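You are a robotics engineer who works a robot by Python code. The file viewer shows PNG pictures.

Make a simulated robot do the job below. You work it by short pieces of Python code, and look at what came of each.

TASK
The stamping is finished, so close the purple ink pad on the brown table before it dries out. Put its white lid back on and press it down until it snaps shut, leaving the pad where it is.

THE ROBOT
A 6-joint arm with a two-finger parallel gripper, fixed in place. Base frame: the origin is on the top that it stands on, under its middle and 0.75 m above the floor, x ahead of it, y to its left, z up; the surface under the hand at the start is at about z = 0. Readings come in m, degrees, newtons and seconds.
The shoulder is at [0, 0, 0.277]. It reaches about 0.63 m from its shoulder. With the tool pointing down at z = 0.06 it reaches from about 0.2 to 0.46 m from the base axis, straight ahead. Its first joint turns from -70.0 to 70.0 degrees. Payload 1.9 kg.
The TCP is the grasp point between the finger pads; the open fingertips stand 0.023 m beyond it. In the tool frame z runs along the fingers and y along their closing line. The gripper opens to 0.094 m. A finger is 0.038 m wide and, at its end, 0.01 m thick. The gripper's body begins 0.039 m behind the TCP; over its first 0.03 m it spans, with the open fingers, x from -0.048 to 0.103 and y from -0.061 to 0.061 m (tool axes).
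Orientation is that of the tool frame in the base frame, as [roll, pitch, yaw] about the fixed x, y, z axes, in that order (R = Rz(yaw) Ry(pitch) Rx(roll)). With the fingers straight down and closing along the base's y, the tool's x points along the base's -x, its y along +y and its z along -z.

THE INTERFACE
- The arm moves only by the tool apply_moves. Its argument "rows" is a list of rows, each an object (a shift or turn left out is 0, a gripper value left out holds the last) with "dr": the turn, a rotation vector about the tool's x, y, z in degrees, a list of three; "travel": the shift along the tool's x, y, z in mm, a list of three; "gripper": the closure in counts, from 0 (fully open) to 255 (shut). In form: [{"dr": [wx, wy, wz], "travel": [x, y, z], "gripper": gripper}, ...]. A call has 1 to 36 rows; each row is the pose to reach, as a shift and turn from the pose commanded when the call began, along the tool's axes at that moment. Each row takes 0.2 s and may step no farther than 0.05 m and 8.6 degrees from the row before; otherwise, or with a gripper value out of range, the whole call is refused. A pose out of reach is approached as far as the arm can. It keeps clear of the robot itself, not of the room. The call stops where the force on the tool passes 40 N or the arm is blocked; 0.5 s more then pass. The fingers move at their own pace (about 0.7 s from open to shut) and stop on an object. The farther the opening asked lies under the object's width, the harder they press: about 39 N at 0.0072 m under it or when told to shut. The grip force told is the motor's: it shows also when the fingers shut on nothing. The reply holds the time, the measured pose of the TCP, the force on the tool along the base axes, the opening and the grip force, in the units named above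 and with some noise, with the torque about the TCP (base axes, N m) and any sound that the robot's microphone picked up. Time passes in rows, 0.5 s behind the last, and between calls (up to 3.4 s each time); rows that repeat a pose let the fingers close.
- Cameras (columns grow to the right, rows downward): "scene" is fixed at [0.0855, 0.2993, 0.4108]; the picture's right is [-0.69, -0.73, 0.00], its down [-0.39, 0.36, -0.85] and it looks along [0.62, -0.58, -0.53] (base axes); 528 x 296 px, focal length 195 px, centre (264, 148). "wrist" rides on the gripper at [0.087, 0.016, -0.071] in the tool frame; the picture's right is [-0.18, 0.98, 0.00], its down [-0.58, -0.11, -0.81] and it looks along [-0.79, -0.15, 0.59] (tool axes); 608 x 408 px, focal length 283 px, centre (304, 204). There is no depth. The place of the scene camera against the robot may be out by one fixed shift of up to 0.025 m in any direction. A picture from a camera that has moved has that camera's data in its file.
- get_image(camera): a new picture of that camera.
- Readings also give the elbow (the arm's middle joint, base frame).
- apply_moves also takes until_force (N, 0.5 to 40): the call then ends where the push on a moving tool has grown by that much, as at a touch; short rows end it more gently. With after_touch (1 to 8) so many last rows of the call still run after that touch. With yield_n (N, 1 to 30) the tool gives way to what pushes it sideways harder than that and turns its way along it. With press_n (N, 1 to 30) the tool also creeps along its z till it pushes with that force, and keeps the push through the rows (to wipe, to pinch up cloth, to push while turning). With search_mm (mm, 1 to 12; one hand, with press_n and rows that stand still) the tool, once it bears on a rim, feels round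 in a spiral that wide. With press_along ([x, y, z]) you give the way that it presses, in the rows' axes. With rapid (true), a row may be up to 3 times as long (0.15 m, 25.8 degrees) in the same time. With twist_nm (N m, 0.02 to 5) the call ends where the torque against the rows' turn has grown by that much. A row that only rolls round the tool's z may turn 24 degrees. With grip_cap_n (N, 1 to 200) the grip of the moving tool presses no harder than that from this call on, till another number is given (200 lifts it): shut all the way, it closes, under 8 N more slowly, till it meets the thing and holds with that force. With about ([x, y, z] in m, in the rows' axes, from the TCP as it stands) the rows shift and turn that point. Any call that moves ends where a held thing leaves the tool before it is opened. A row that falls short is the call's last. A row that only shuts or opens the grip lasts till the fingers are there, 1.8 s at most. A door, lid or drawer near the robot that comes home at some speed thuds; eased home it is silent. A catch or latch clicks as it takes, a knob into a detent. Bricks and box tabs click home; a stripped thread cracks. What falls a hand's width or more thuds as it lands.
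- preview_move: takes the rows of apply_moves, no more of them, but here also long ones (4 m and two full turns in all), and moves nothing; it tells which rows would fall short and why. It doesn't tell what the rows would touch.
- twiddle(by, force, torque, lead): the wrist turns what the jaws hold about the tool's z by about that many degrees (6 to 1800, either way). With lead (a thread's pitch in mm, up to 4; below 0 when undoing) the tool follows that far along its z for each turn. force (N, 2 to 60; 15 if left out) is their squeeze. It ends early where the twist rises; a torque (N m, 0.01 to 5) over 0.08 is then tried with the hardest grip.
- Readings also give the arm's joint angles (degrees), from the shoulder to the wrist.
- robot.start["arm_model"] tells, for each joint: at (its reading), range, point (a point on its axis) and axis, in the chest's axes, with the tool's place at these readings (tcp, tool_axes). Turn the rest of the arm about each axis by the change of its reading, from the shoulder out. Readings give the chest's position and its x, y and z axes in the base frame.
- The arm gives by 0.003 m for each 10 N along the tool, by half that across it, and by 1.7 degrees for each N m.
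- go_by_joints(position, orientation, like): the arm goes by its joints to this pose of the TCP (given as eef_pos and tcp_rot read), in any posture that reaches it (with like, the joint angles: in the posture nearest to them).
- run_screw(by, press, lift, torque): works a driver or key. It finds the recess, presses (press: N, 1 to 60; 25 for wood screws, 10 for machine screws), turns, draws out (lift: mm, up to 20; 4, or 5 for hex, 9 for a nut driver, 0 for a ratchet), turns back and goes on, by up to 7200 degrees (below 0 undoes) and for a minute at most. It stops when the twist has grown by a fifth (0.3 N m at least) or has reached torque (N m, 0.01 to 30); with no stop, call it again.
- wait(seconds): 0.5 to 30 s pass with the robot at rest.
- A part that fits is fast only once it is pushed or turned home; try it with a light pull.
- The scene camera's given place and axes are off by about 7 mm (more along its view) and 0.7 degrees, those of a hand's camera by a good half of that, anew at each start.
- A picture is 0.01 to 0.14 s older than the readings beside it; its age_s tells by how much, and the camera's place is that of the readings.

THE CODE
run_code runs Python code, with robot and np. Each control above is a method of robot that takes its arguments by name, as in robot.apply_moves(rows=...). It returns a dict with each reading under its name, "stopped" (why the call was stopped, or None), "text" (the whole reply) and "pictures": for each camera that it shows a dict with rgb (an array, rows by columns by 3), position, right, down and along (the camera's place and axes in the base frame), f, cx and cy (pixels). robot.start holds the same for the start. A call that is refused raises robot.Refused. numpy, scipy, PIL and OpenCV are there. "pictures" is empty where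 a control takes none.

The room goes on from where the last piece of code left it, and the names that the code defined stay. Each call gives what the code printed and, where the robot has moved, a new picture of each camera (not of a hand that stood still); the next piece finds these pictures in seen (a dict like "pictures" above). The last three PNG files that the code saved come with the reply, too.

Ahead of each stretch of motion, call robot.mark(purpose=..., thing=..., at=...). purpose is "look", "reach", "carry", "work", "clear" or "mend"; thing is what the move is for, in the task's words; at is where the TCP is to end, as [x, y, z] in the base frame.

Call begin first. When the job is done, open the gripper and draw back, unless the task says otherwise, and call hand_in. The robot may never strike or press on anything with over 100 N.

Request:
begin()

```text
The code runs in /workdir/runs/start0.
time_s: 0.0
eef_pos: [0.1612, 0.2344, 0.276]
tcp_rot: [179.9, 0.0, -179.9]
force: [-0.1, -0.1, 0.6]
wrist_torque: [0.01, 0.02, 0.04]
grip_width: 0.0939
grip_force: 0.0
joint angles: [-55.6, 15.7, 0.0, 102.5, -20.2, 72.6, 35.3]
elbow: [0.0542, 0.0752, 0.5174]
chest position: [0.0001, -0.0003, 0.2772]
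chest axes: [[1.0, 0.0002, 0.0], [-0.0002, 1.0, 0.0], [0.0, 0.0, 1.0]]
at 0 s; pictures: scene, wrist
```

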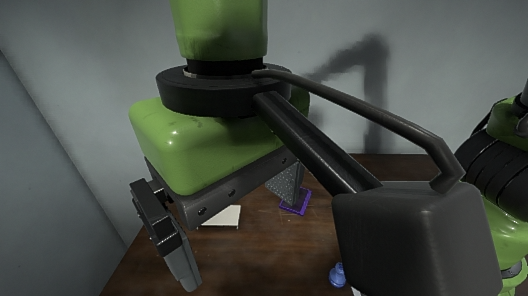

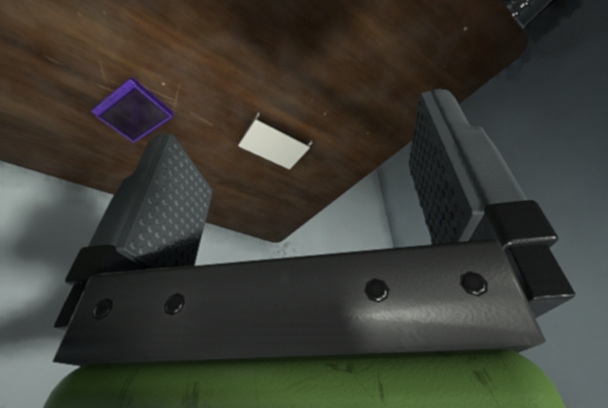

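```python
from PIL import Image
import cv2
s=robot.start
print({k:v for k,v in s.items() if k not in('pictures',)})
for c,p in s['pictures'].items():
    print(c,{k:v for k,v in p.items() if k!='rgb'})
def crop(p,box,k,name):
    im=Image.fromarray(p['rgb']).crop(box); im=im.resize((im.width*k,im.height*k),Image.BICUBIC); im.save(name)
P0=s['pictures']
crop(P0['wrist'],(70,50,340,190),5,'a.png')
crop(P0['scene'],(180,160,380,296),6,'b.png')
```

```text
{'stopped': None, 'text': 'time_s: 0.0\neef_pos: [0.1612, 0.2344, 0.276]\ntcp_rot: [179.9, 0.0, -179.9]\nforce: [-0.1, -0.1, 0.6]\nwrist_torque: [0.01, 0.02, 0.04]\ngrip_width: 0.0939\ngrip_force: 0.0\njoint angles: [-55.6, 15.7, 0.0, 102.5, -20.2, 72.6, 35.3]\nelbow: [0.0542, 0.0752, 0.5174]\nchest position: [0.0001, -0.0003, 0.2772]\nchest axes: [[1.0, 0.0002, 0.0], [-0.0002, 1.0, 0.0], [0.0, 0.0, 1.0]]', 'time_s': 0.0, 'eef_pos': [0.1612, 0.2344, 0.276], 'tcp_rot': [179.9, 0.0, -179.9], 'force': [-0.1, -0.1, 0.6], 'wrist_torque': [0.01, 0.02, 0.04], 'grip_width': 0.0939, 'grip_force': 0.0, 'joint angles': [-55.6, 15.7, 0.0, 102.5, -20.2, 72.6, 35.3], 'elbow': [0.0542, 0.0752, 0.5174], 'chest position': [0.0001, -0.0003, 0.2772], 'chest axes': [[1.0, 0.0002, 0.0], [-0.0002, 1.0, 0.0], [0.0, 0.0, 1.0]], 'arm_model': {'at': [-55.57, 15.68, 0.0, 102.48, -20.19, 72.6, 35.31], 'range': [[-68.0, 68.0], [-84.0, 118.0], [0.0, 0.0], [2.0, 147.0], [-164.0, 164.0], [-164.0, 164.0], [-172.0, 172.0]], 'point': [[0.0, 0.0, -0.107], [0.0, 0.0, 0.0], [0.0118, 0.0172, 0.0744], [0.0526, 0.0768, 0.2414], [0.0914, 0.1333, 0.2323], [0.16, 0.2334, 0.1674], [0.1601, 0.2336, 0.1074]], 'axis': [[0.0, 0.0, -1.0], [-0.8249, 0.5653, 0.0], [0.0, 0.0, 0.0], [-0.8249, 0.5653, 0.0], [0.4984, 0.7272, -0.472], [-0.5008, 0.7068, -0.4996], [0.0018, 0.0021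, -1.0]], 'slides': [False, False, False, False, False, False, False], 'tcp': [0.1603, 0.2338, 0.0004], 'tool_axes': [[-1.0, -0.0017, -0.0018], [-0.0017, 1.0, 0.0021], [0.0018, 0.0021, -1.0]]}}
scene {'position': array([0.0855, 0.2993, 0.4108]), 'right': array([-0.6861, -0.7275,  0.    ]), 'down': array([-0.3863,  0.3643, -0.8474]), 'along': array([ 0.6164, -0.5814, -0.531 ]), 'f': 195.2, 'cx': 264.0, 'cy': 148.0, 'age_s': 0.065}
wrist {'position': array([0.0743, 0.2492, 0.3476]), 'right': array([0.1815, 0.9834, 0.0037]), 'down': array([ 0.5801, -0.1101,  0.8071]), 'along': array([ 0.7941, -0.1443, -0.5904]), 'f': 282.8, 'cx': 304.0, 'cy': 204.0, 'age_s': 0.084}
at 0 s; pictures: a.png, b.png
```

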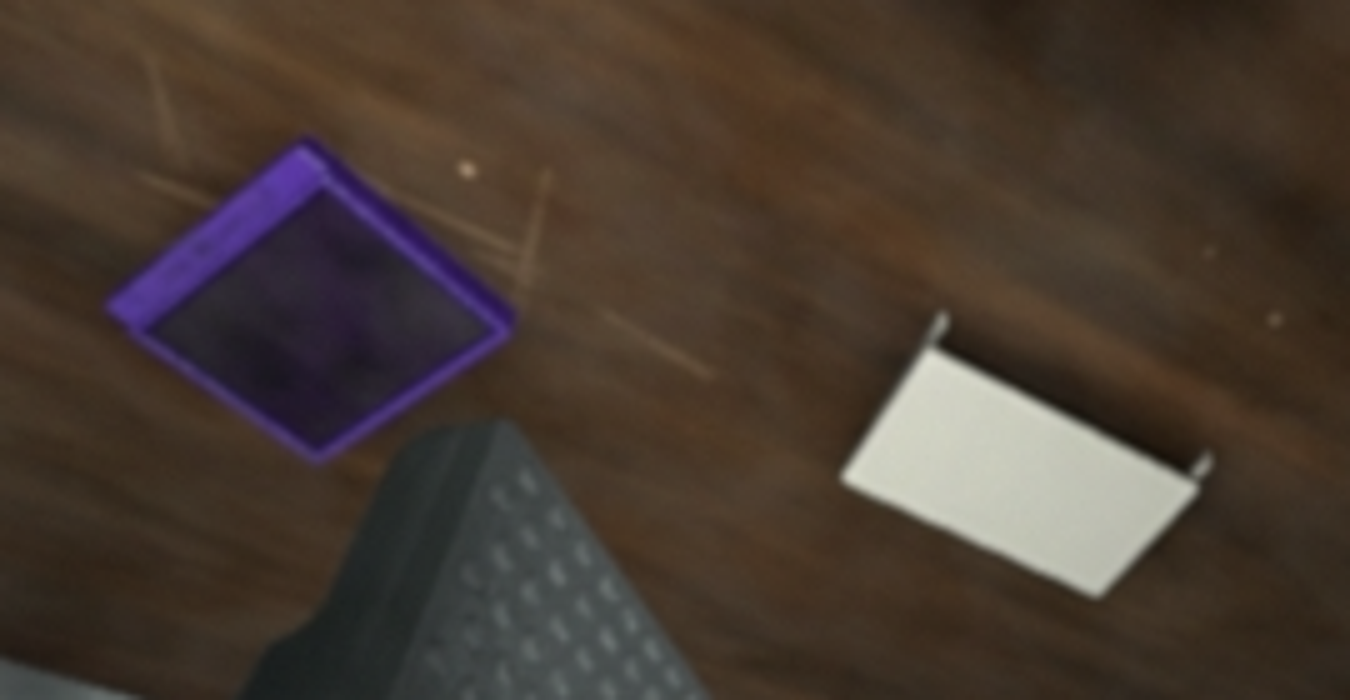

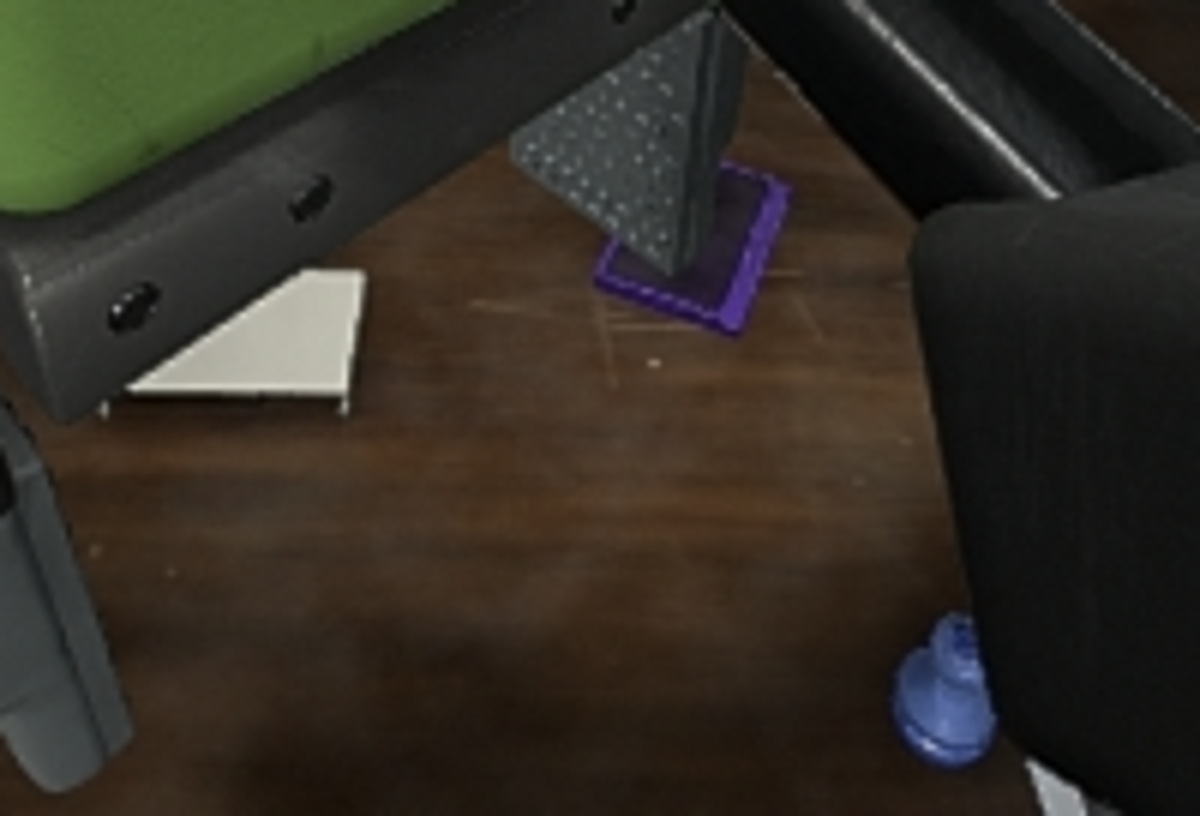

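```python
def ray(p,u,v):
    d=p['along']+p['right']*(u-p['cx'])/p['f']+p['down']*(v-p['cy'])/p['f']
    return np.array(p['position']),d/np.linalg.norm(d)
def onz(p,u,v,z):
    o,d=ray(p,u,v); return o+d*(z-o[2])/d[2]
def proj(p,X):
    d=np.array(X)-p['position']; z=d@p['along']
    return np.stack([p['cx']+p['f']*(d@p['right'])/z,p['cy']+p['f']*(d@p['down'])/z],-1)
def tri(rs):
    A=np.zeros((3,3));b=np.zeros(3)
    for o,d in rs:
        M=np.eye(3)-np.outer(d,d);A+=M;b+=M@o
    X=np.linalg.solve(A,b); return X,[np.linalg.norm(np.cross(X-o,d)) for o,d in rs]
np.set_printoptions(precision=4,suppress=True)
w=P0['wrist'];sc=P0['scene']
W=lambda x,y:(70+x/5,50+y/5)
S=lambda x,y:(180+x/6,160+y/6)
for z in (0,0.01):
    print('lid',z)
    L=[onz(w,*W(*q),z) for q in [(930,345),(1200,487),(1098,599),(840,478)]]
    print(np.array(L),[np.linalg.norm(L[i]-L[i-1]) for i in range(4)])
    L=[onz(w,*W(*q),z) for q in [(322,172),(512,333),(317,466),(130,332)]]
    print(np.array(L),[np.linalg.norm(L[i]-L[i-1]) for i in range(4)])
print('feet',onz(w,*W(944,313),0),onz(w,*W(1211,455),0))
print('pad base',[onz(w,*W(*q),0) for q in [(104,305),(308,136),(517,318)]])
print(tri([ray(w,*W(930,345)),ray(sc,*S(349,394))]))
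print(tri([ray(w,*W(840,478)),ray(sc,*S(365,270))]))
print(tri([ray(w,*W(944,313)),ray(sc,*S(345,415))]))
print(tri([ray(w,*W(1211,455)),ray(sc,*S(104,417))]))
print(tri([ray(w,*W(308,136)),ray(sc,*S(738,337))]))
print(tri([ray(w,*W(467,169)),ray(sc,*S(654,362))]))
print('stamp',onz(sc,*S(945,720),0))
```

```text
lid 0
[[0.3199 0.1332 0.    ]
 [0.3895 0.2023 0.    ]
 [0.4353 0.1577 0.    ]
 [0.3641 0.0882 0.    ]] [np.float64(0.06313386055244342), np.float64(0.09811297049104299), np.float64(0.06387688805460924), np.float64(0.09951392605523948)]
[[ 0.238  -0.0067  0.    ]
 [ 0.2934  0.0146  0.    ]
 [ 0.3283 -0.0747  0.    ]
 [ 0.2726 -0.0944  0.    ]] [np.float64(0.09430380360655911), np.float64(0.05929271274216219), np.float64(0.09591170463110142), np.float64(0.059145516331700586)]
lid 0.01
[[0.3128 0.1366 0.01  ]
 [0.3805 0.2037 0.01  ]
 [0.4249 0.1604 0.01  ]
 [0.3558 0.0928 0.01  ]] [np.float64(0.06131758148016372), np.float64(0.09529038791074831), np.float64(0.06203923304728441), np.float64(0.09665103980508868)]
[[ 0.2333  0.0007  0.01  ]
 [ 0.2871  0.0214  0.01  ]
 [ 0.321  -0.0654  0.01  ]
 [ 0.2669 -0.0845  0.01  ]] [np.float64(0.09159080580429907), np.float64(0.057586938497566006), np.float64(0.09315244960719171), np.float64(0.05744397673642725)]
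feet [0.31   0.1407 0.    ] [0.3768 0.208  0.    ]
pad base [array([ 0.2632, -0.0947,  0.    ]), array([ 0.2285, -0.0037, -0.    ]), array([0.2889, 0.0189, 0.    ])]
(array([ 0.5014,  0.0454, -0.2494]), [np.float64(0.005647534554779351), np.float64(0.00564753455477941)])
(array([ 0.6288, -0.0603, -0.3148]), [np.float64(0.002634525638757017), np.float64(0.0026345256387571145)])
(array([ 0.4973,  0.0523, -0.2644]), [np.float64(0.008045060552643642), np.float64(0.008045060552643582)])
(array([ 0.5409,  0.1825, -0.1814]), [np.float64(0.005960928337610299), np.float64(0.005960928337610284)])
(array([ 0.7073, -0.7862, -1.0809]), [np.float64(0.0031817507146183876), np.float64(0.0031817507146182596)])
(array([ 0.6439, -0.4819, -0.8155]), [np.float64(0.0016252335772865467), np.float64(0.0016252335772864975)])
stamp [ 0.1215  0.0727 -0.    ]
at 0 s; pictures: none, as the robot has not moved
```

```python
for n,q,z in [('lid top',(349,394),.01),('lid top',(365,270),.01),('foot',(345,415),0),('foot',(104,417),0),('pad',(738,337),0),('pad',(794,188),0),('pad',(592,283),0),('dot',(654,362),0)]:
    print(n,onz(sc,*S(*q),z))
print(onz(w,*W(467,169),0))
ims=[robot.get_image(camera='wrist') for i in range(2)]
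print(ims[0].keys(), ims[0]['text'])
```

```text
lid top [0.341  0.1423 0.01  ]
lid top [0.3867 0.0992 0.01  ]
foot [0.3408 0.1453 0.    ]
foot [0.4056 0.2153 0.    ]
pad [0.2566 0.0015 0.    ]
pad [ 0.2916 -0.0895 -0.    ]
pad [0.319  0.0252 0.    ]
dot [ 0.2729  0.037  -0.    ]
[0.2443 0.0313 0.    ]
dict_keys(['stopped', 'text', 'taken', 'pictures']) taken
at 0 s; pictures: none, as the robot has not moved
```

```python
def avg(cam,n=8):
    ps=[robot.get_image(camera=cam)['pictures'][cam] for i in range(n)]
    p=dict(ps[-1]); p['rgbf']=np.mean([q['rgb'].astype(float) for q in ps],0); p['rgb']=p['rgbf'].round().astype(np.uint8)
    for k in ('position','right','down','along'): p[k]=np.mean([q[k] for q in ps],0)
    return p
def crop(p,box,k,name,g=1.0):
    a=(255*(p.get('rgbf',p['rgb'])/255.)**g).astype(np.uint8)
    im=Image.fromarray(a).crop(box); im=im.resize((im.width*k,im.height*k),Image.BICUBIC); im.save(name)
w0=avg('wrist');s0=avg('scene')
crop(w0,(225,100,325,180),12,'a.png',.6)
crop(w0,(85,70,185,150),12,'b.png',.6)
crop(s0,(185,190,255,240),16,'c.png',.6)
print(w0['position'],w['position'])
```

```text
[0.0743 0.2492 0.3476] [0.0743 0.2492 0.3476]
at 0 s; pictures: a.png, b.png, c.png
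```

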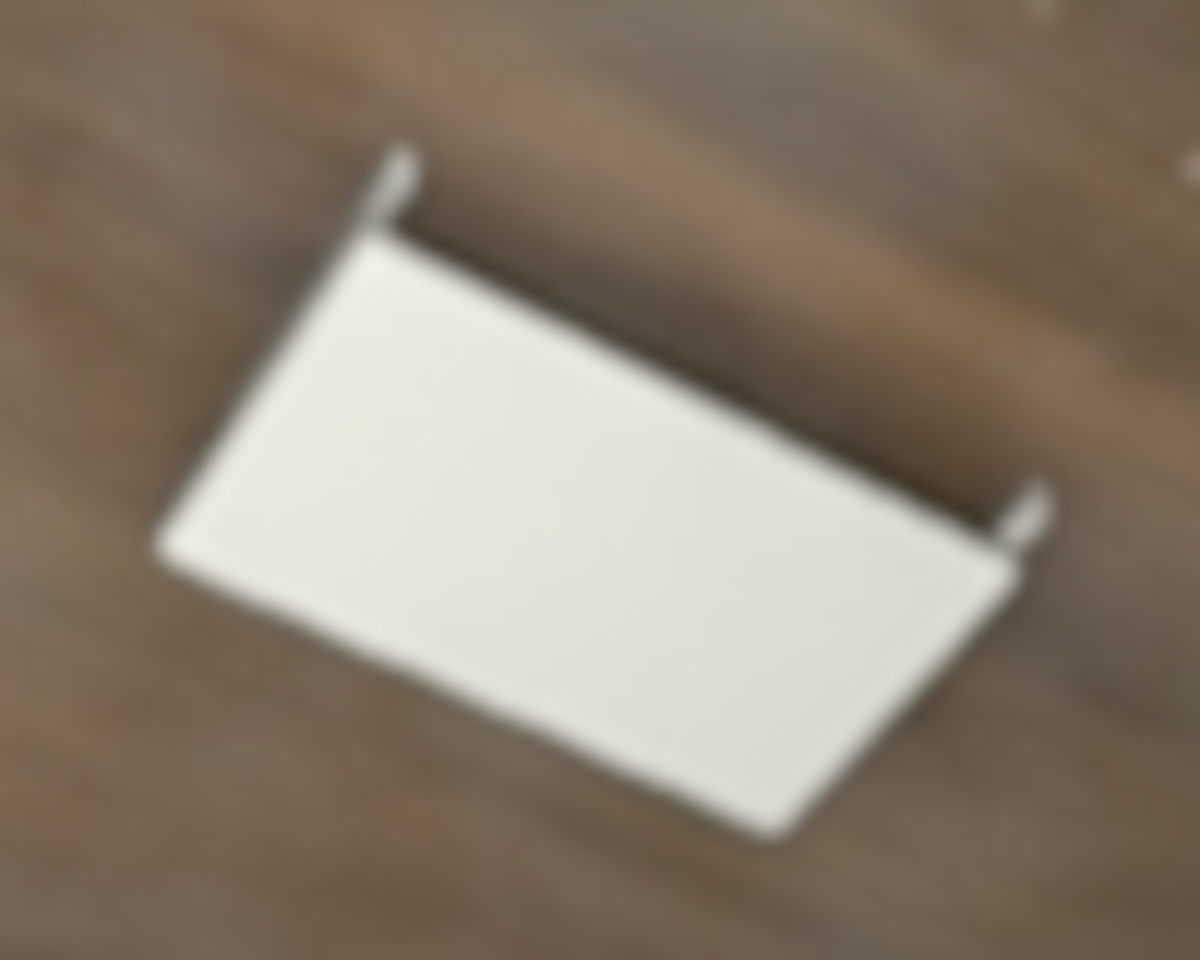

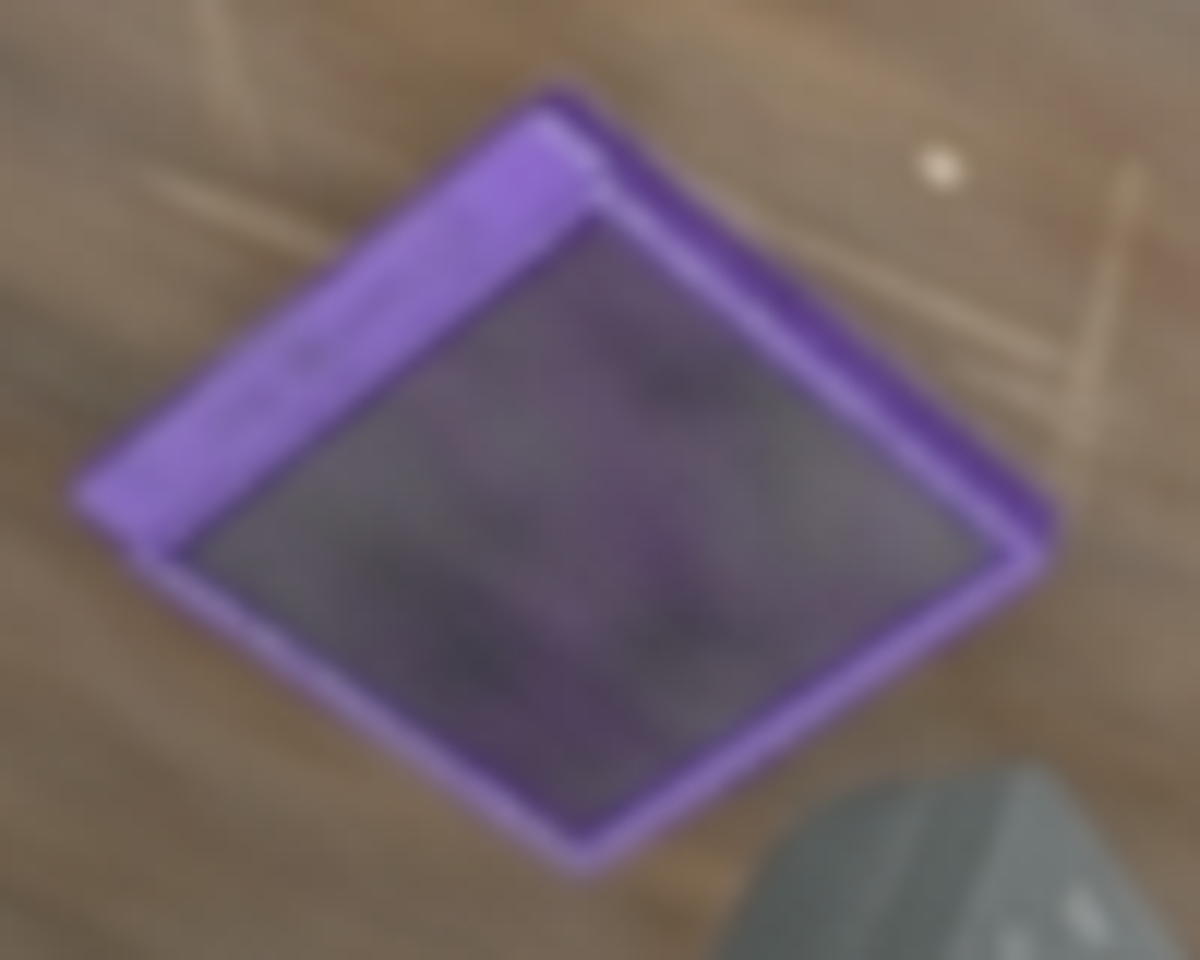

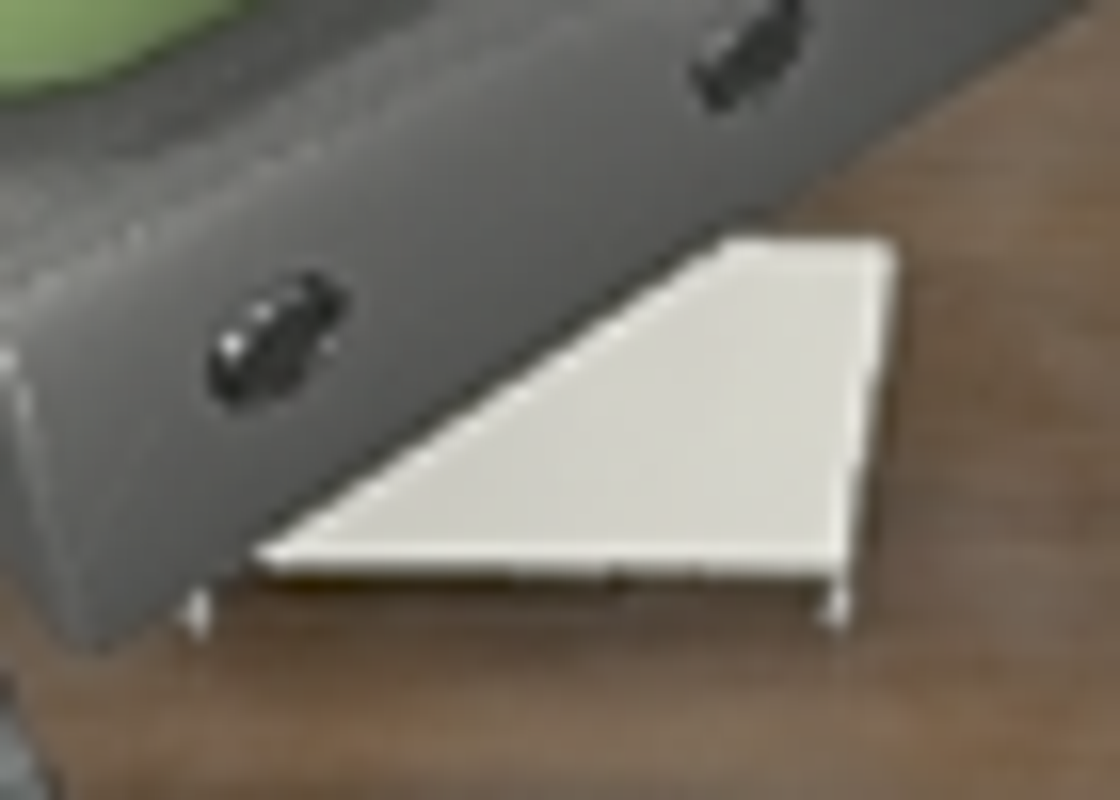

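```python
from scipy.spatial.transform import Rotation as Rot
def Rof(r): return Rot.from_euler('xyz',r['tcp_rot'],degrees=True).as_matrix()
def Rdown(phi):
    a=np.radians(phi); x=np.array([np.cos(a),np.sin(a),0]); z=np.array([0,0,-1.]); return np.stack([x,np.cross(z,x),z],1)
cur={'p':np.array(s['eef_pos']),'R':Rof(s)}
def row(p,R,g=None):
    d={'travel':(cur['R'].T@(np.array(p)-cur['p'])*1000).tolist(),'dr':Rot.from_matrix(cur['R'].T@R).as_rotvec(degrees=True).tolist()}
    if g is not None: d['gripper']=int(g)
    return d
def line(p,R,g=None,step=0.025,astep=5.5,nmin=2):
    p=np.array(p); rv=Rot.from_matrix(cur['R'].T@R).as_rotvec()
    n=int(max(nmin,np.ceil(np.linalg.norm(p-cur['p'])/step),np.ceil(np.degrees(np.linalg.norm(rv))/astep)))
    rows=[]
    for i in range(1,n+1):
        t=i/n; t=0.4*t+0.6*t*t*(3-2*t)
        rows.append(row(cur['p']+t*(p-cur['p']),cur['R']@Rot.from_rotvec(rv*t).as_matrix(),g))
    return rows
log=[]
def go(p,R,g=None,step=0.025,astep=5.5,nmin=2,**kw):
    r=robot.apply_moves(rows=line(p,R,g,step,astep,nmin),**kw)
    if r['stopped']: cur['p']=np.array(r['eef_pos']);cur['R']=Rof(r)
    else: cur['p']=np.array(p,float);cur['R']=R
    log.append(r); print(r['text']); return r
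R0=Rof(s);p0=np.array(s['eef_pos'])
camT={k:R0.T@w[k] for k in('right','down','along')};camT['position']=R0.T@(w['position']-p0)
print(camT)
def camat(p,R):
    c={k:R@camT[k] for k in camT}; c['position']=c['position']+p; c.update(f=w['f'],cx=w['cx'],cy=w['cy']); return c
lidc=np.array([[0.3128,0.1366,0.01],[0.3805,0.2037,0.01],[0.4249,0.1604,0.01],[0.3558,0.0928,0.01]])
padc=np.array([[0.2333,0.0007,0.01],[0.2871,0.0214,0.01],[0.321,-0.0654,0.01],[0.2669,-0.0845,0.01]])
for p,phi in [((.23,.18,.19),190),((.25,.17,.17),195),((.27,.16,.15),200),((.31,.14,.11),215),((.33,.125,.09),225),((.35,.13,.07),225),((.368,.148,.05),225)]:
    c=camat(np.array(p),Rdown(phi)); print(p,phi,proj(c,lidc).round().tolist(),proj(c,padc).round().tolist())
print(robot.preview_move(rows=[row((.31,.14,.11),Rdown(215)),row((.368,.148,.025),Rdown(225)),row((.368,.148,.07),Rdown(225)),row((.277,-.032,.07),Rdown(291.5)),row((.277,-.032,.025),Rdown(291.5))])['text'])
```

```text
{'right': array([-0.1832,  0.9831, -0.002 ]), 'down': array([-0.5799, -0.1097, -0.8073]), 'along': array([-0.7938, -0.1467,  0.5901]), 'position': array([ 0.0869,  0.0151, -0.0716])}
(0.23, 0.18, 0.19) 190 [[263.0, 104.0], [325.0, 152.0], [291.0, 177.0], [229.0, 137.0]] [[78.0, 17.0], [137.0, 81.0], [70.0, 112.0], [7.0, 61.0]]
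(0.25, 0.17, 0.17) 195 [[263.0, 94.0], [326.0, 153.0], [286.0, 178.0], [221.0, 129.0]] [[47.0, -30.0], [118.0, 56.0], [33.0, 87.0], [-47.0, 16.0]]
(0.27, 0.16, 0.15) 200 [[267.0, 84.0], [329.0, 155.0], [282.0, 179.0], [216.0, 121.0]] [[12.0, -98.0], [99.0, 23.0], [-11.0, 53.0], [-118.0, -49.0]]
(0.31, 0.14, 0.11) 215 [[298.0, 64.0], [338.0, 166.0], [274.0, 183.0], [213.0, 95.0]] [[-80.0, -454.0], [65.0, -107.0], [-179.0, -126.0], [-498.0, -504.0]]
(0.33, 0.125, 0.09) 225 [[341.0, 67.0], [350.0, 180.0], [276.0, 190.0], [234.0, 85.0]] [[-33.0, -935.0], [102.0, -216.0], [-329.0, -374.0], [-1387.0, -1914.0]]
(0.35, 0.13, 0.07) 225 [[365.0, 48.0], [366.0, 183.0], [282.0, 194.0], [235.0, 71.0]] [[-630.0, -3414.0], [42.0, -393.0], [-710.0, -735.0], [8244.0, 10418.0]]
(0.368, 0.148, 0.05) 225 [[371.0, -0.0], [370.0, 182.0], [271.0, 194.0], [201.0, 34.0]] [[933.0, 2367.0], [-342.0, -1133.0], [-4874.0, -4394.0], [1337.0, 1476.0]]
every row is in reach
at 0 s; pictures: scene, wrist
```

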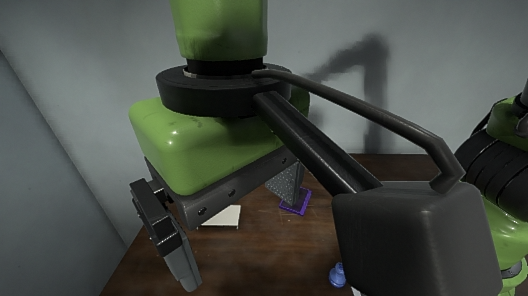

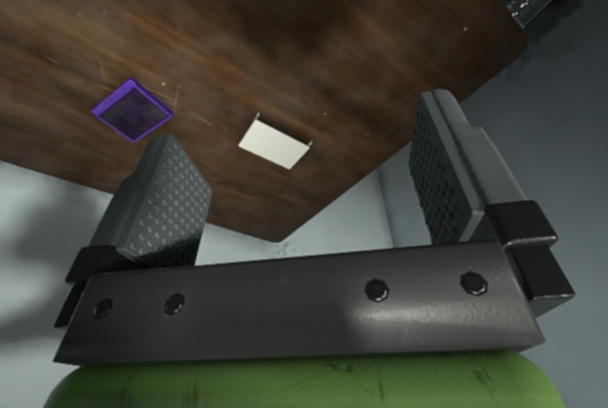

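```python
robot.mark(purpose='reach',thing='white lid',at=[0.368,0.148,0.025])
r=go((.235,.18,.175),Rdown(188),g=0)
w1=avg('wrist');s1=avg('scene')
print(proj(w1,lidc),proj(w1,padc))
crop(w1,(205,85,345,190),9,'a.png',.6)
crop(w1,(0,0,150,120),8,'b.png',.6)
crop(s1,(260,170,330,230),16,'c.png',.6)
```

```text
time_s: 1.8
eef_pos: [0.2341, 0.1815, 0.176]
tcp_rot: [180.0, 0.0, -171.8]
force: [-0.1, -0.1, 0.2]
wrist_torque: [0.0, -0.01, 0.0]
grip_width: 0.0939
grip_force: 0.0
joint angles: [-37.6, 30.3, 0.0, 111.3, -11.5, 44.7, 17.7]
elbow: [0.1204, 0.0914, 0.4869]
joints allow a turn about the tool's z of: [150.0, -190.0]
chest position: [0.0001, -0.0003, 0.2772]
chest axes: [[1.0, 0.0, 0.0], [0.0, 1.0, 0.0], [0.0, 0.0, 1.0]]
[[262.7829 110.4247]
 [329.4708 158.2744]
 [294.8767 184.1258]
 [229.5504 145.3147]] [[ 69.982   28.0131]
 [133.4403  91.0556]
 [ 67.8504 124.6506]
 [  2.2636  74.6899]]
at 2 s; pictures: scene, wrist, a.png, b.png, c.png
```

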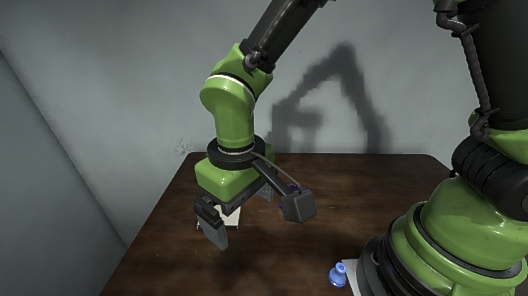

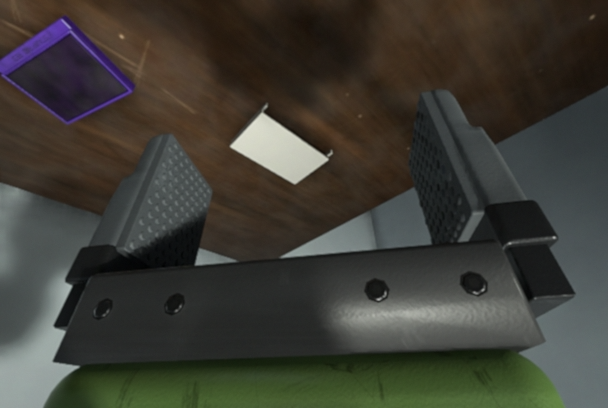

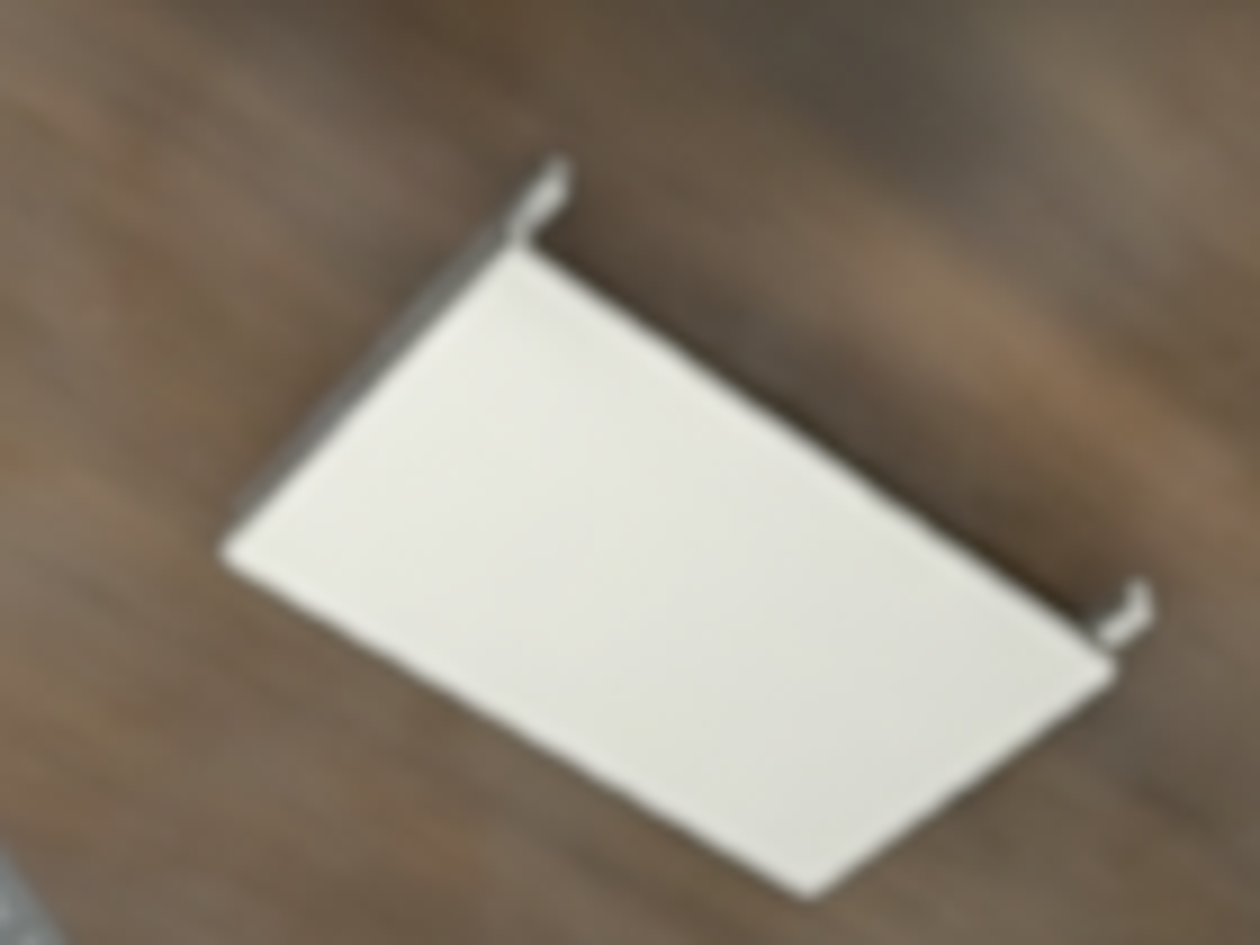

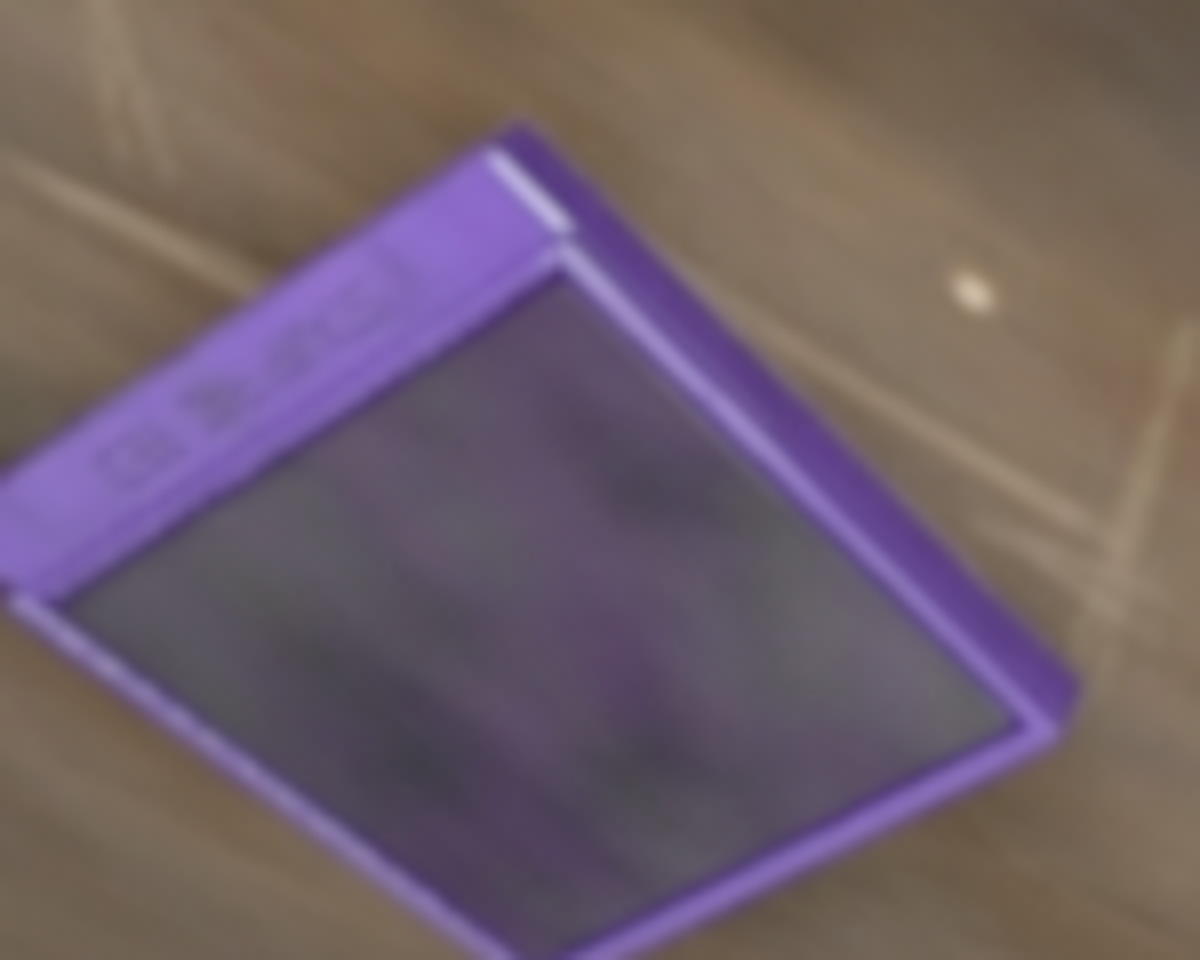

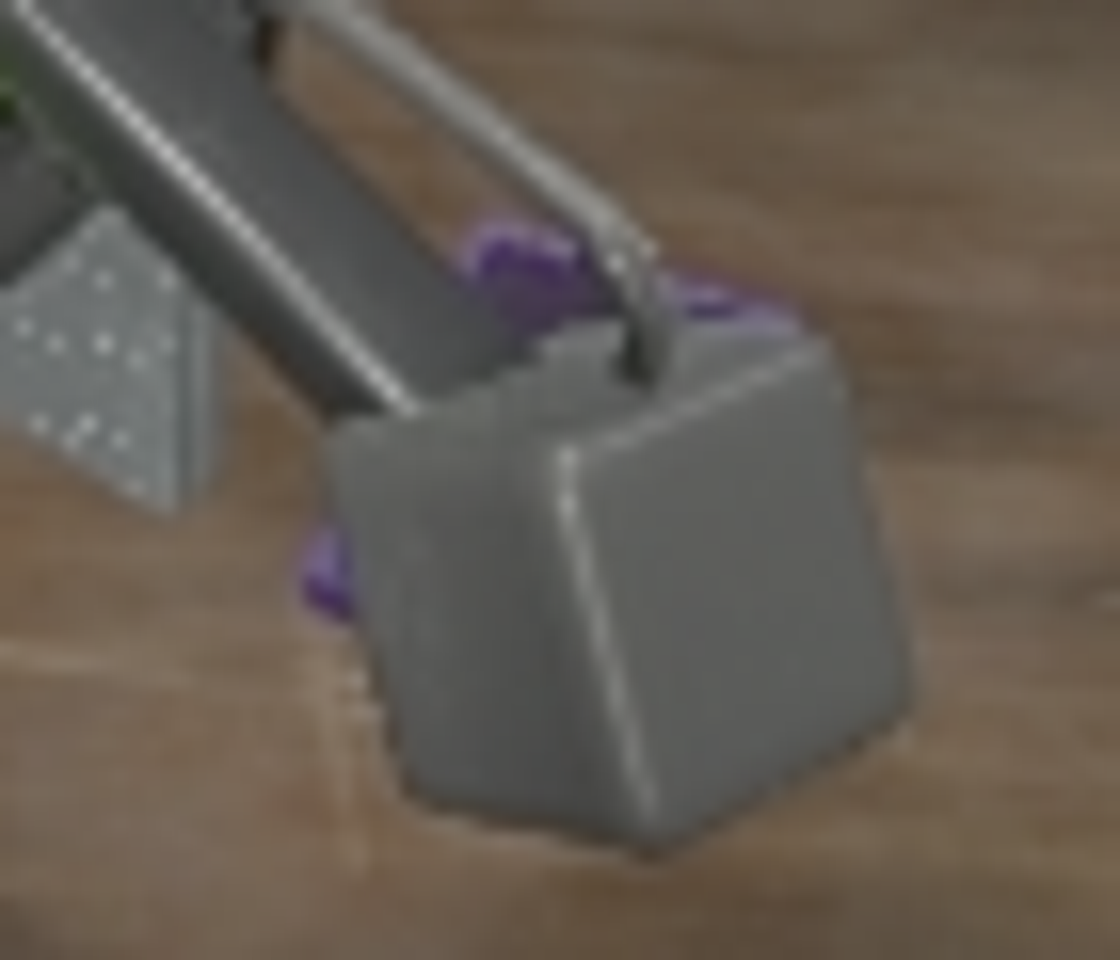

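```python
from scipy.ndimage import map_coordinates, gaussian_filter1d
from scipy.optimize import least_squares
def edgepts(img,a,b,hw=3,sign=0,t0=.12,t1=.88,n=25):
    a=np.array(a,float);b=np.array(b,float);d=(b-a)/np.linalg.norm(b-a);nn=np.array([-d[1],d[0]])
    ss=np.arange(-hw,hw+.01,.1);out=[]
    for t in np.linspace(t0,t1,n):
        c=a+t*(b-a)
        if not(2<c[0]<img.shape[1]-2 and 2<c[1]<img.shape[0]-2): continue
        pr=0
        for e in(-.7,0,.7):
            q=c+e*d+ss[:,None]*nn; pr=pr+map_coordinates(img,[q[:,1]-.5,q[:,0]-.5],order=3,mode='nearest')
        g=gaussian_filter1d(pr,3,order=1,mode='nearest'); g=abs(g) if sign==0 else g*sign
        out.append(c+ss[np.argmax(g)]*nn)
    return np.array(out)
def fitline(P):
    for i in range(3):
        c=P.mean(0);n=np.linalg.svd(P-c)[2][1];e=(P-c)@n;P=P[abs(e)<max(.15,2*e.std())]
    return np.array([n[0],n[1],-n@c])
def isect(l,m): x=np.cross(l,m);return x[:2]/x[2]
def quad(img,Q,**k):
    Q=np.array(Q,float)
    for it in range(2):
        ls=[fitline(edgepts(img,Q[i],Q[(i+1)%4],**k)) for i in range(4)]
        Q=np.array([isect(ls[i-1],ls[i]) for i in range(4)])
    return Q
gray=lambda p:p['rgbf'].mean(2)
q0=quad(gray(w0),proj(w0,lidc),sign=1);q1=quad(gray(w1),proj(w1,lidc),sign=1)
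print(q0,q1)
for i in range(4): print(tri([ray(w0,*q0[i]),ray(w1,*q1[i])]))
def blob(p,u,v,r=3):
    g=gray(p);u0,v0=int(u),int(v);a=g[v0-r:v0+r+1,u0-r:u0+r+1];a=np.clip(a-(np.median(a)+.3*(a.max()-np.median(a))),0,None)
    yy,xx=np.mgrid[v0-r:v0+r+1,u0-r:u0+r+1];return np.array([(a*xx).sum()/a.sum()+.5,(a*yy).sum()/a.sum()+.5])
dots=[[(163.3,83.8),(121.5,36.5)],[(325,114),(360,116)],[(311.6,100.3),(345.5,94)],[(465,28),(592,17)]]
for a,b in dots:
    a=blob(w0,*a);b=blob(w1,*b);print(a,b,tri([ray(w0,*a),ray(w1,*b)]))
crop(w1,(0,10,150,135),8,'b.png',.6)
```

```text
[[255.5533 119.0538]
 [310.7388 147.2692]
 [289.7056 169.6751]
 [237.5917 146.1288]] [[262.1264 111.8006]
 [330.0275 159.2684]
 [294.95   184.7805]
 [229.2687 146.8947]]
(array([0.3135, 0.1358, 0.01  ]), [np.float64(0.0006273828137060717), np.float64(0.0006273828137061236)])
(array([0.3816, 0.2046, 0.0096]), [np.float64(0.0006566901544916955), np.float64(0.0006566901544917764)])
(array([0.4231, 0.1609, 0.0121]), [np.float64(0.0004782719275029818), np.float64(0.00047827192750303385)])
(array([0.3505, 0.0952, 0.018 ]), [np.float64(0.0003770275209238703), np.float64(0.0003770275209238872)])
[163.473   83.9482] [121.7116  36.6586] (array([ 0.2472,  0.0275, -0.0056]), [np.float64(0.00023218641948531378), np.float64(0.00023218641948533945)])
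[325.044  113.9085] [360.074  116.1512] (array([0.3303, 0.2344, 0.0002]), [np.float64(0.0004991091035548756), np.float64(0.0004991091035548049)])
[311.7964 100.5934] [347.3224  94.6158] (array([0.3047, 0.2191, 0.0007]), [np.float64(0.0003802300275999395), np.float64(0.00038023002759996697)])
[465.4288  28.6113] [592.1776  17.1974] (array([0.2464, 0.4042, 0.0001]), [np.float64(0.0003817278317357489), np.float64(0.00038172783173580306)])
at 2 s; pictures: b.png
```

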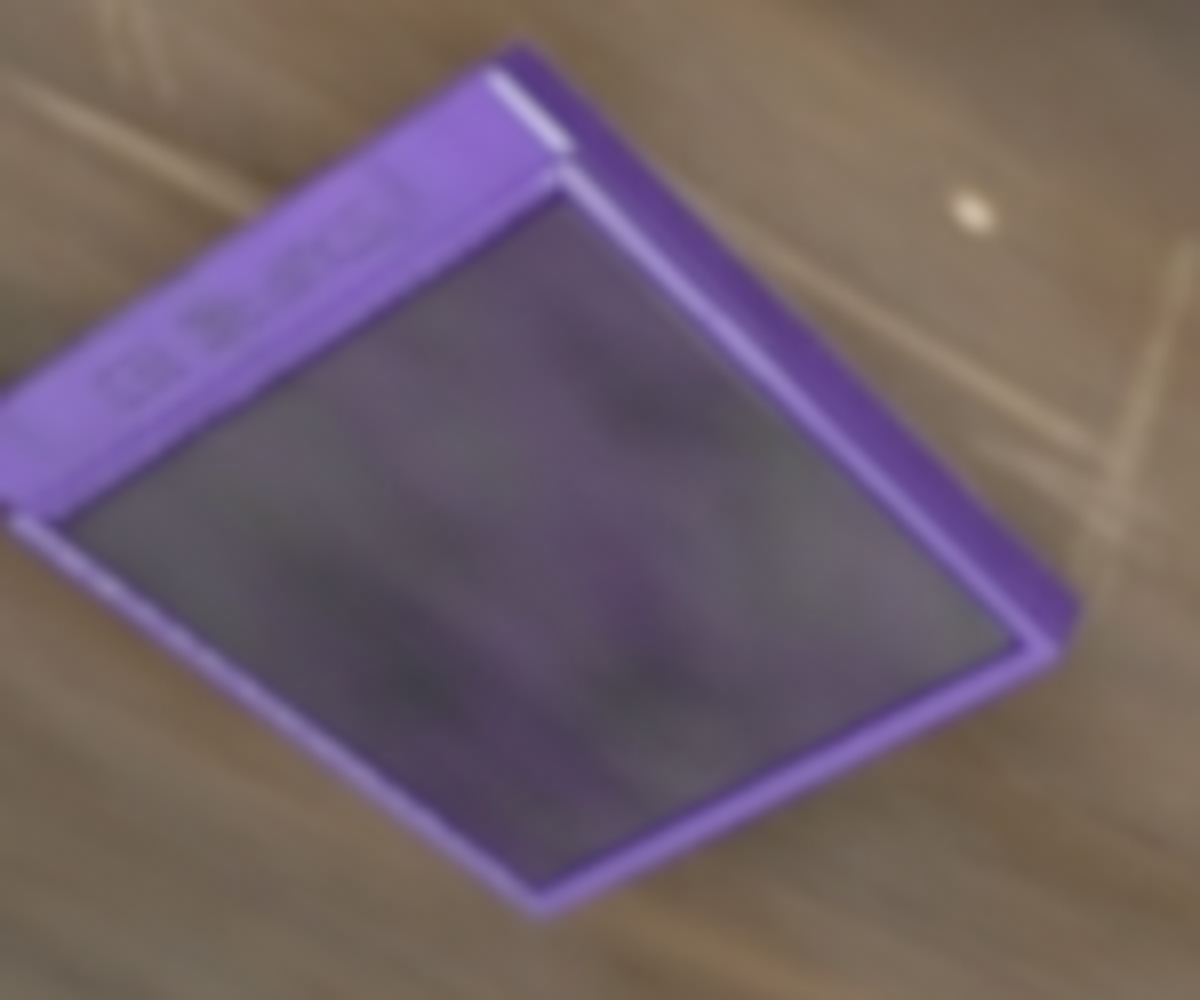

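```python
r=go((.345,.14,.075),Rdown(224),g=0)
w2=avg('wrist');s2=avg('scene')
print(proj(w2,lidc))
crop(w2,(200,30,390,210),6,'a.png',.6)
crop(s2,(260,170,330,230),16,'c.png',.6)
```

```text
time_s: 3.7
eef_pos: [0.3445, 0.1404, 0.0766]
tcp_rot: [-180.0, 0.0, -135.8]
force: [0.8, 0.5, 0.2]
wrist_torque: [0.03, 0.03, -0.01]
grip_width: 0.0939
grip_force: 0.2
joint angles: [-22.0, 58.2, 0.0, 85.3, -10.9, 42.5, -33.2]
elbow: [0.2152, 0.088, 0.393]
joints allow a turn about the tool's z of: [200.0, -140.0]
chest position: [0.0001, -0.0003, 0.2772]
chest axes: [[1.0, 0.0, 0.0], [0.0, 1.0, 0.0], [0.0, 0.0, 1.0]]
[[339.3209  38.0802]
 [352.0393 175.0651]
 [270.3729 186.6433]
 [214.8878  63.3179]]
at 4 s; pictures: scene, wrist, a.png, c.png
```

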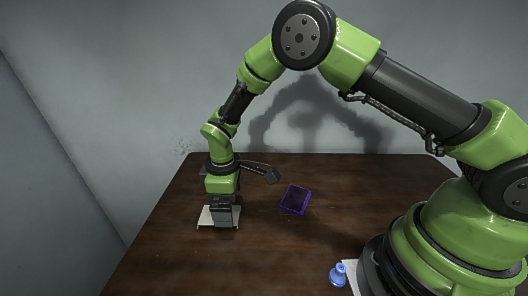

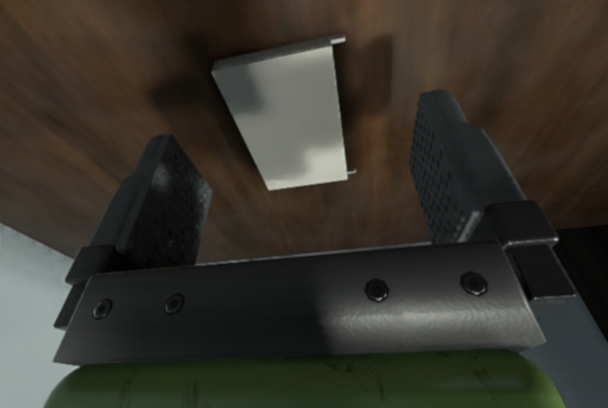

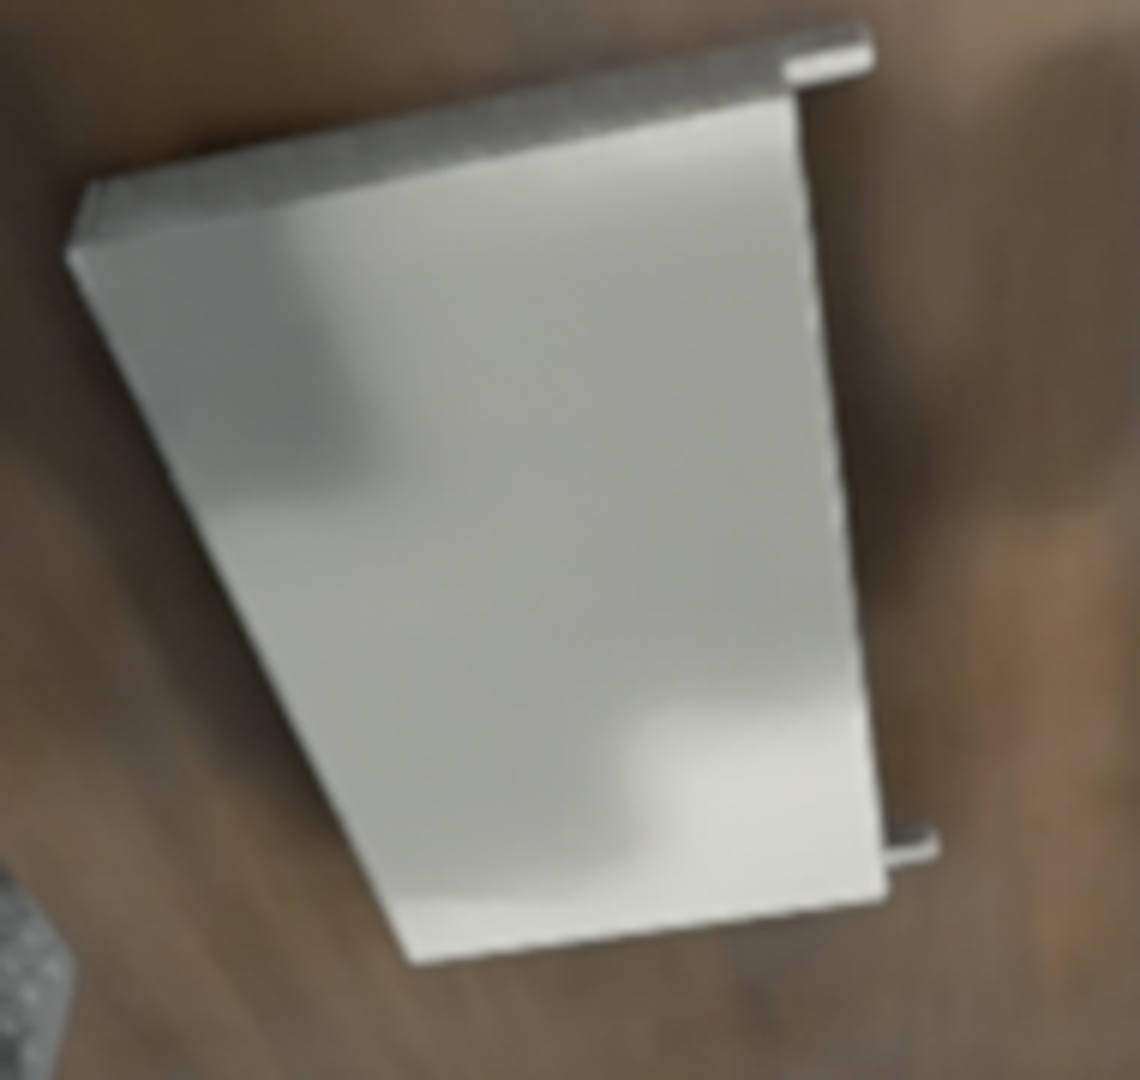

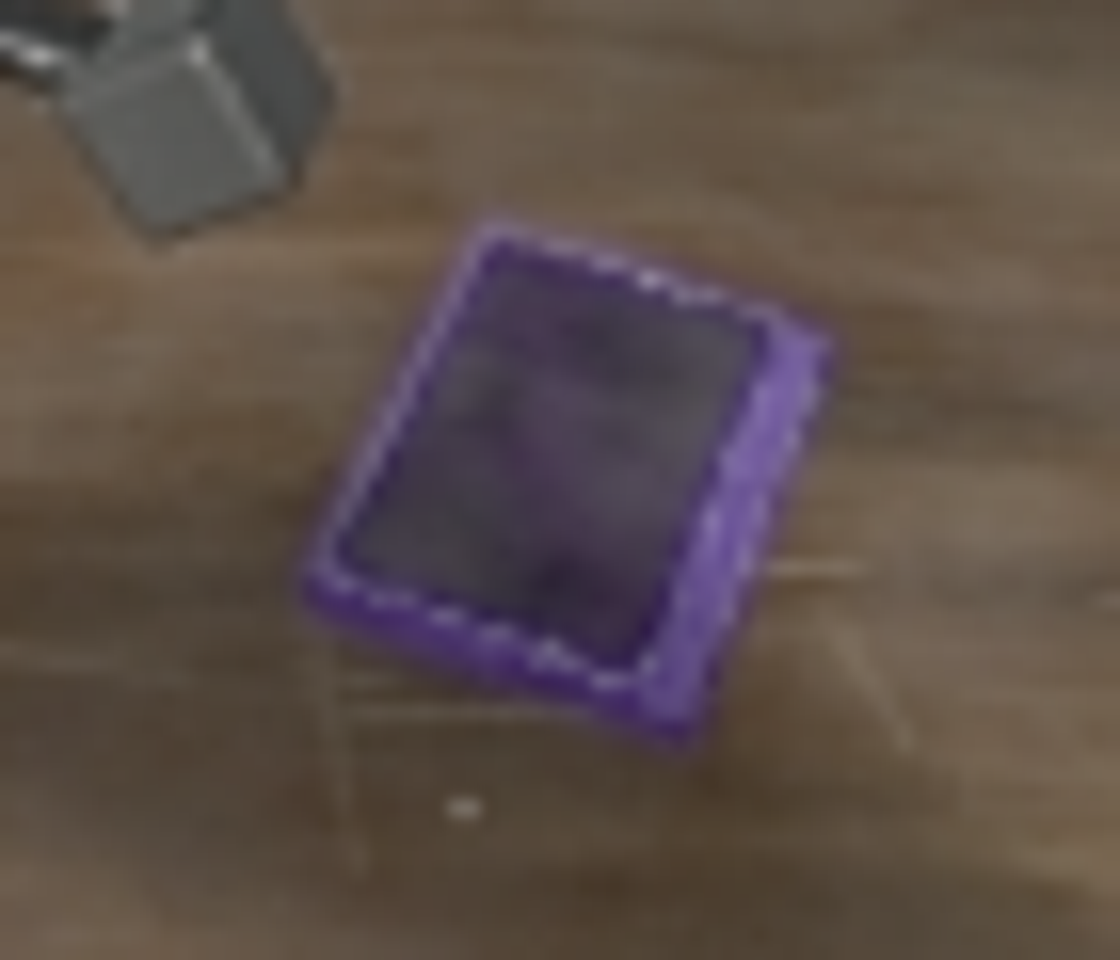

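```python
C2=lambda x,y:(200+x/6,30+y/6)
q2=quad(gray(w2),[C2(795,97),C2(888,897),C2(412,965),C2(66,252)],sign=1)
print(q2)
for i in range(4): print(tri([ray(w0,*q0[i]),ray(w1,*q1[i]),ray(w2,*q2[i])]))
def rect(p,x0,x1,y0,y1,z=0,res=.0005):
    X,Y=np.meshgrid(np.arange(x0,x1,res),np.arange(y1,y0,-res));Pw=np.stack([X,Y,X*0+z],-1)
    uv=proj(p,Pw)-.5; uv[((Pw-p['position'])@p['along'])<.01]=-100
    return cv2.remap(p['rgbf'].astype(np.float32),uv[...,0].astype(np.float32),uv[...,1].astype(np.float32),cv2.INTER_CUBIC)
def sv(a,n,g=.6): Image.fromarray((255*(np.clip(a,0,255)/255)**g).astype(np.uint8)).save(n)
sv(np.hstack([rect(p,.18,.55,-.15,.35,res=.0007) for p in(w0,w1,w2)]),'a.png')
for p,r in((w1,log[0]),(w2,log[1])): print(p['position'],r['pictures']['wrist']['position'],camat(np.array(r['eef_pos']),Rof(r))['position'])
```

```text
[[332.3774  45.6747]
 [348.1496 179.7219]
 [268.5458 190.5994]
 [210.7412  71.7894]]
(array([0.3161, 0.1356, 0.0078]), [np.float64(0.0016156545516989099), np.float64(0.00038178305445538016), np.float64(0.0019532125931103765)])
(array([0.3844, 0.2046, 0.0084]), [np.float64(0.001837624087506043), np.float64(0.0004470708726479487), np.float64(0.002283619021684214)])
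(array([0.426 , 0.1604, 0.0108]), [np.float64(0.0015207715503420954), np.float64(0.0004837852591656173), np.float64(0.002003555248055985)])
(array([0.3591, 0.0918, 0.0096]), [np.float64(0.0016444330916420265), np.float64(0.0004893247696247964), np.float64(0.0021325851470706497)])
Traceback (most recent call last):
  File "code9", line 12, in <module>
    for p,r in((w1,log[0]),(w2,log[1])): print(p['position'],r['pictures']['wrist']['position'],camat(np.array(r['eef_pos']),Rof(r))['position'])
                                                             ~~~~~~~~~~~~~^^^^^^^^^
KeyError: 'wrist'
at 4 s; pictures: a.png
```

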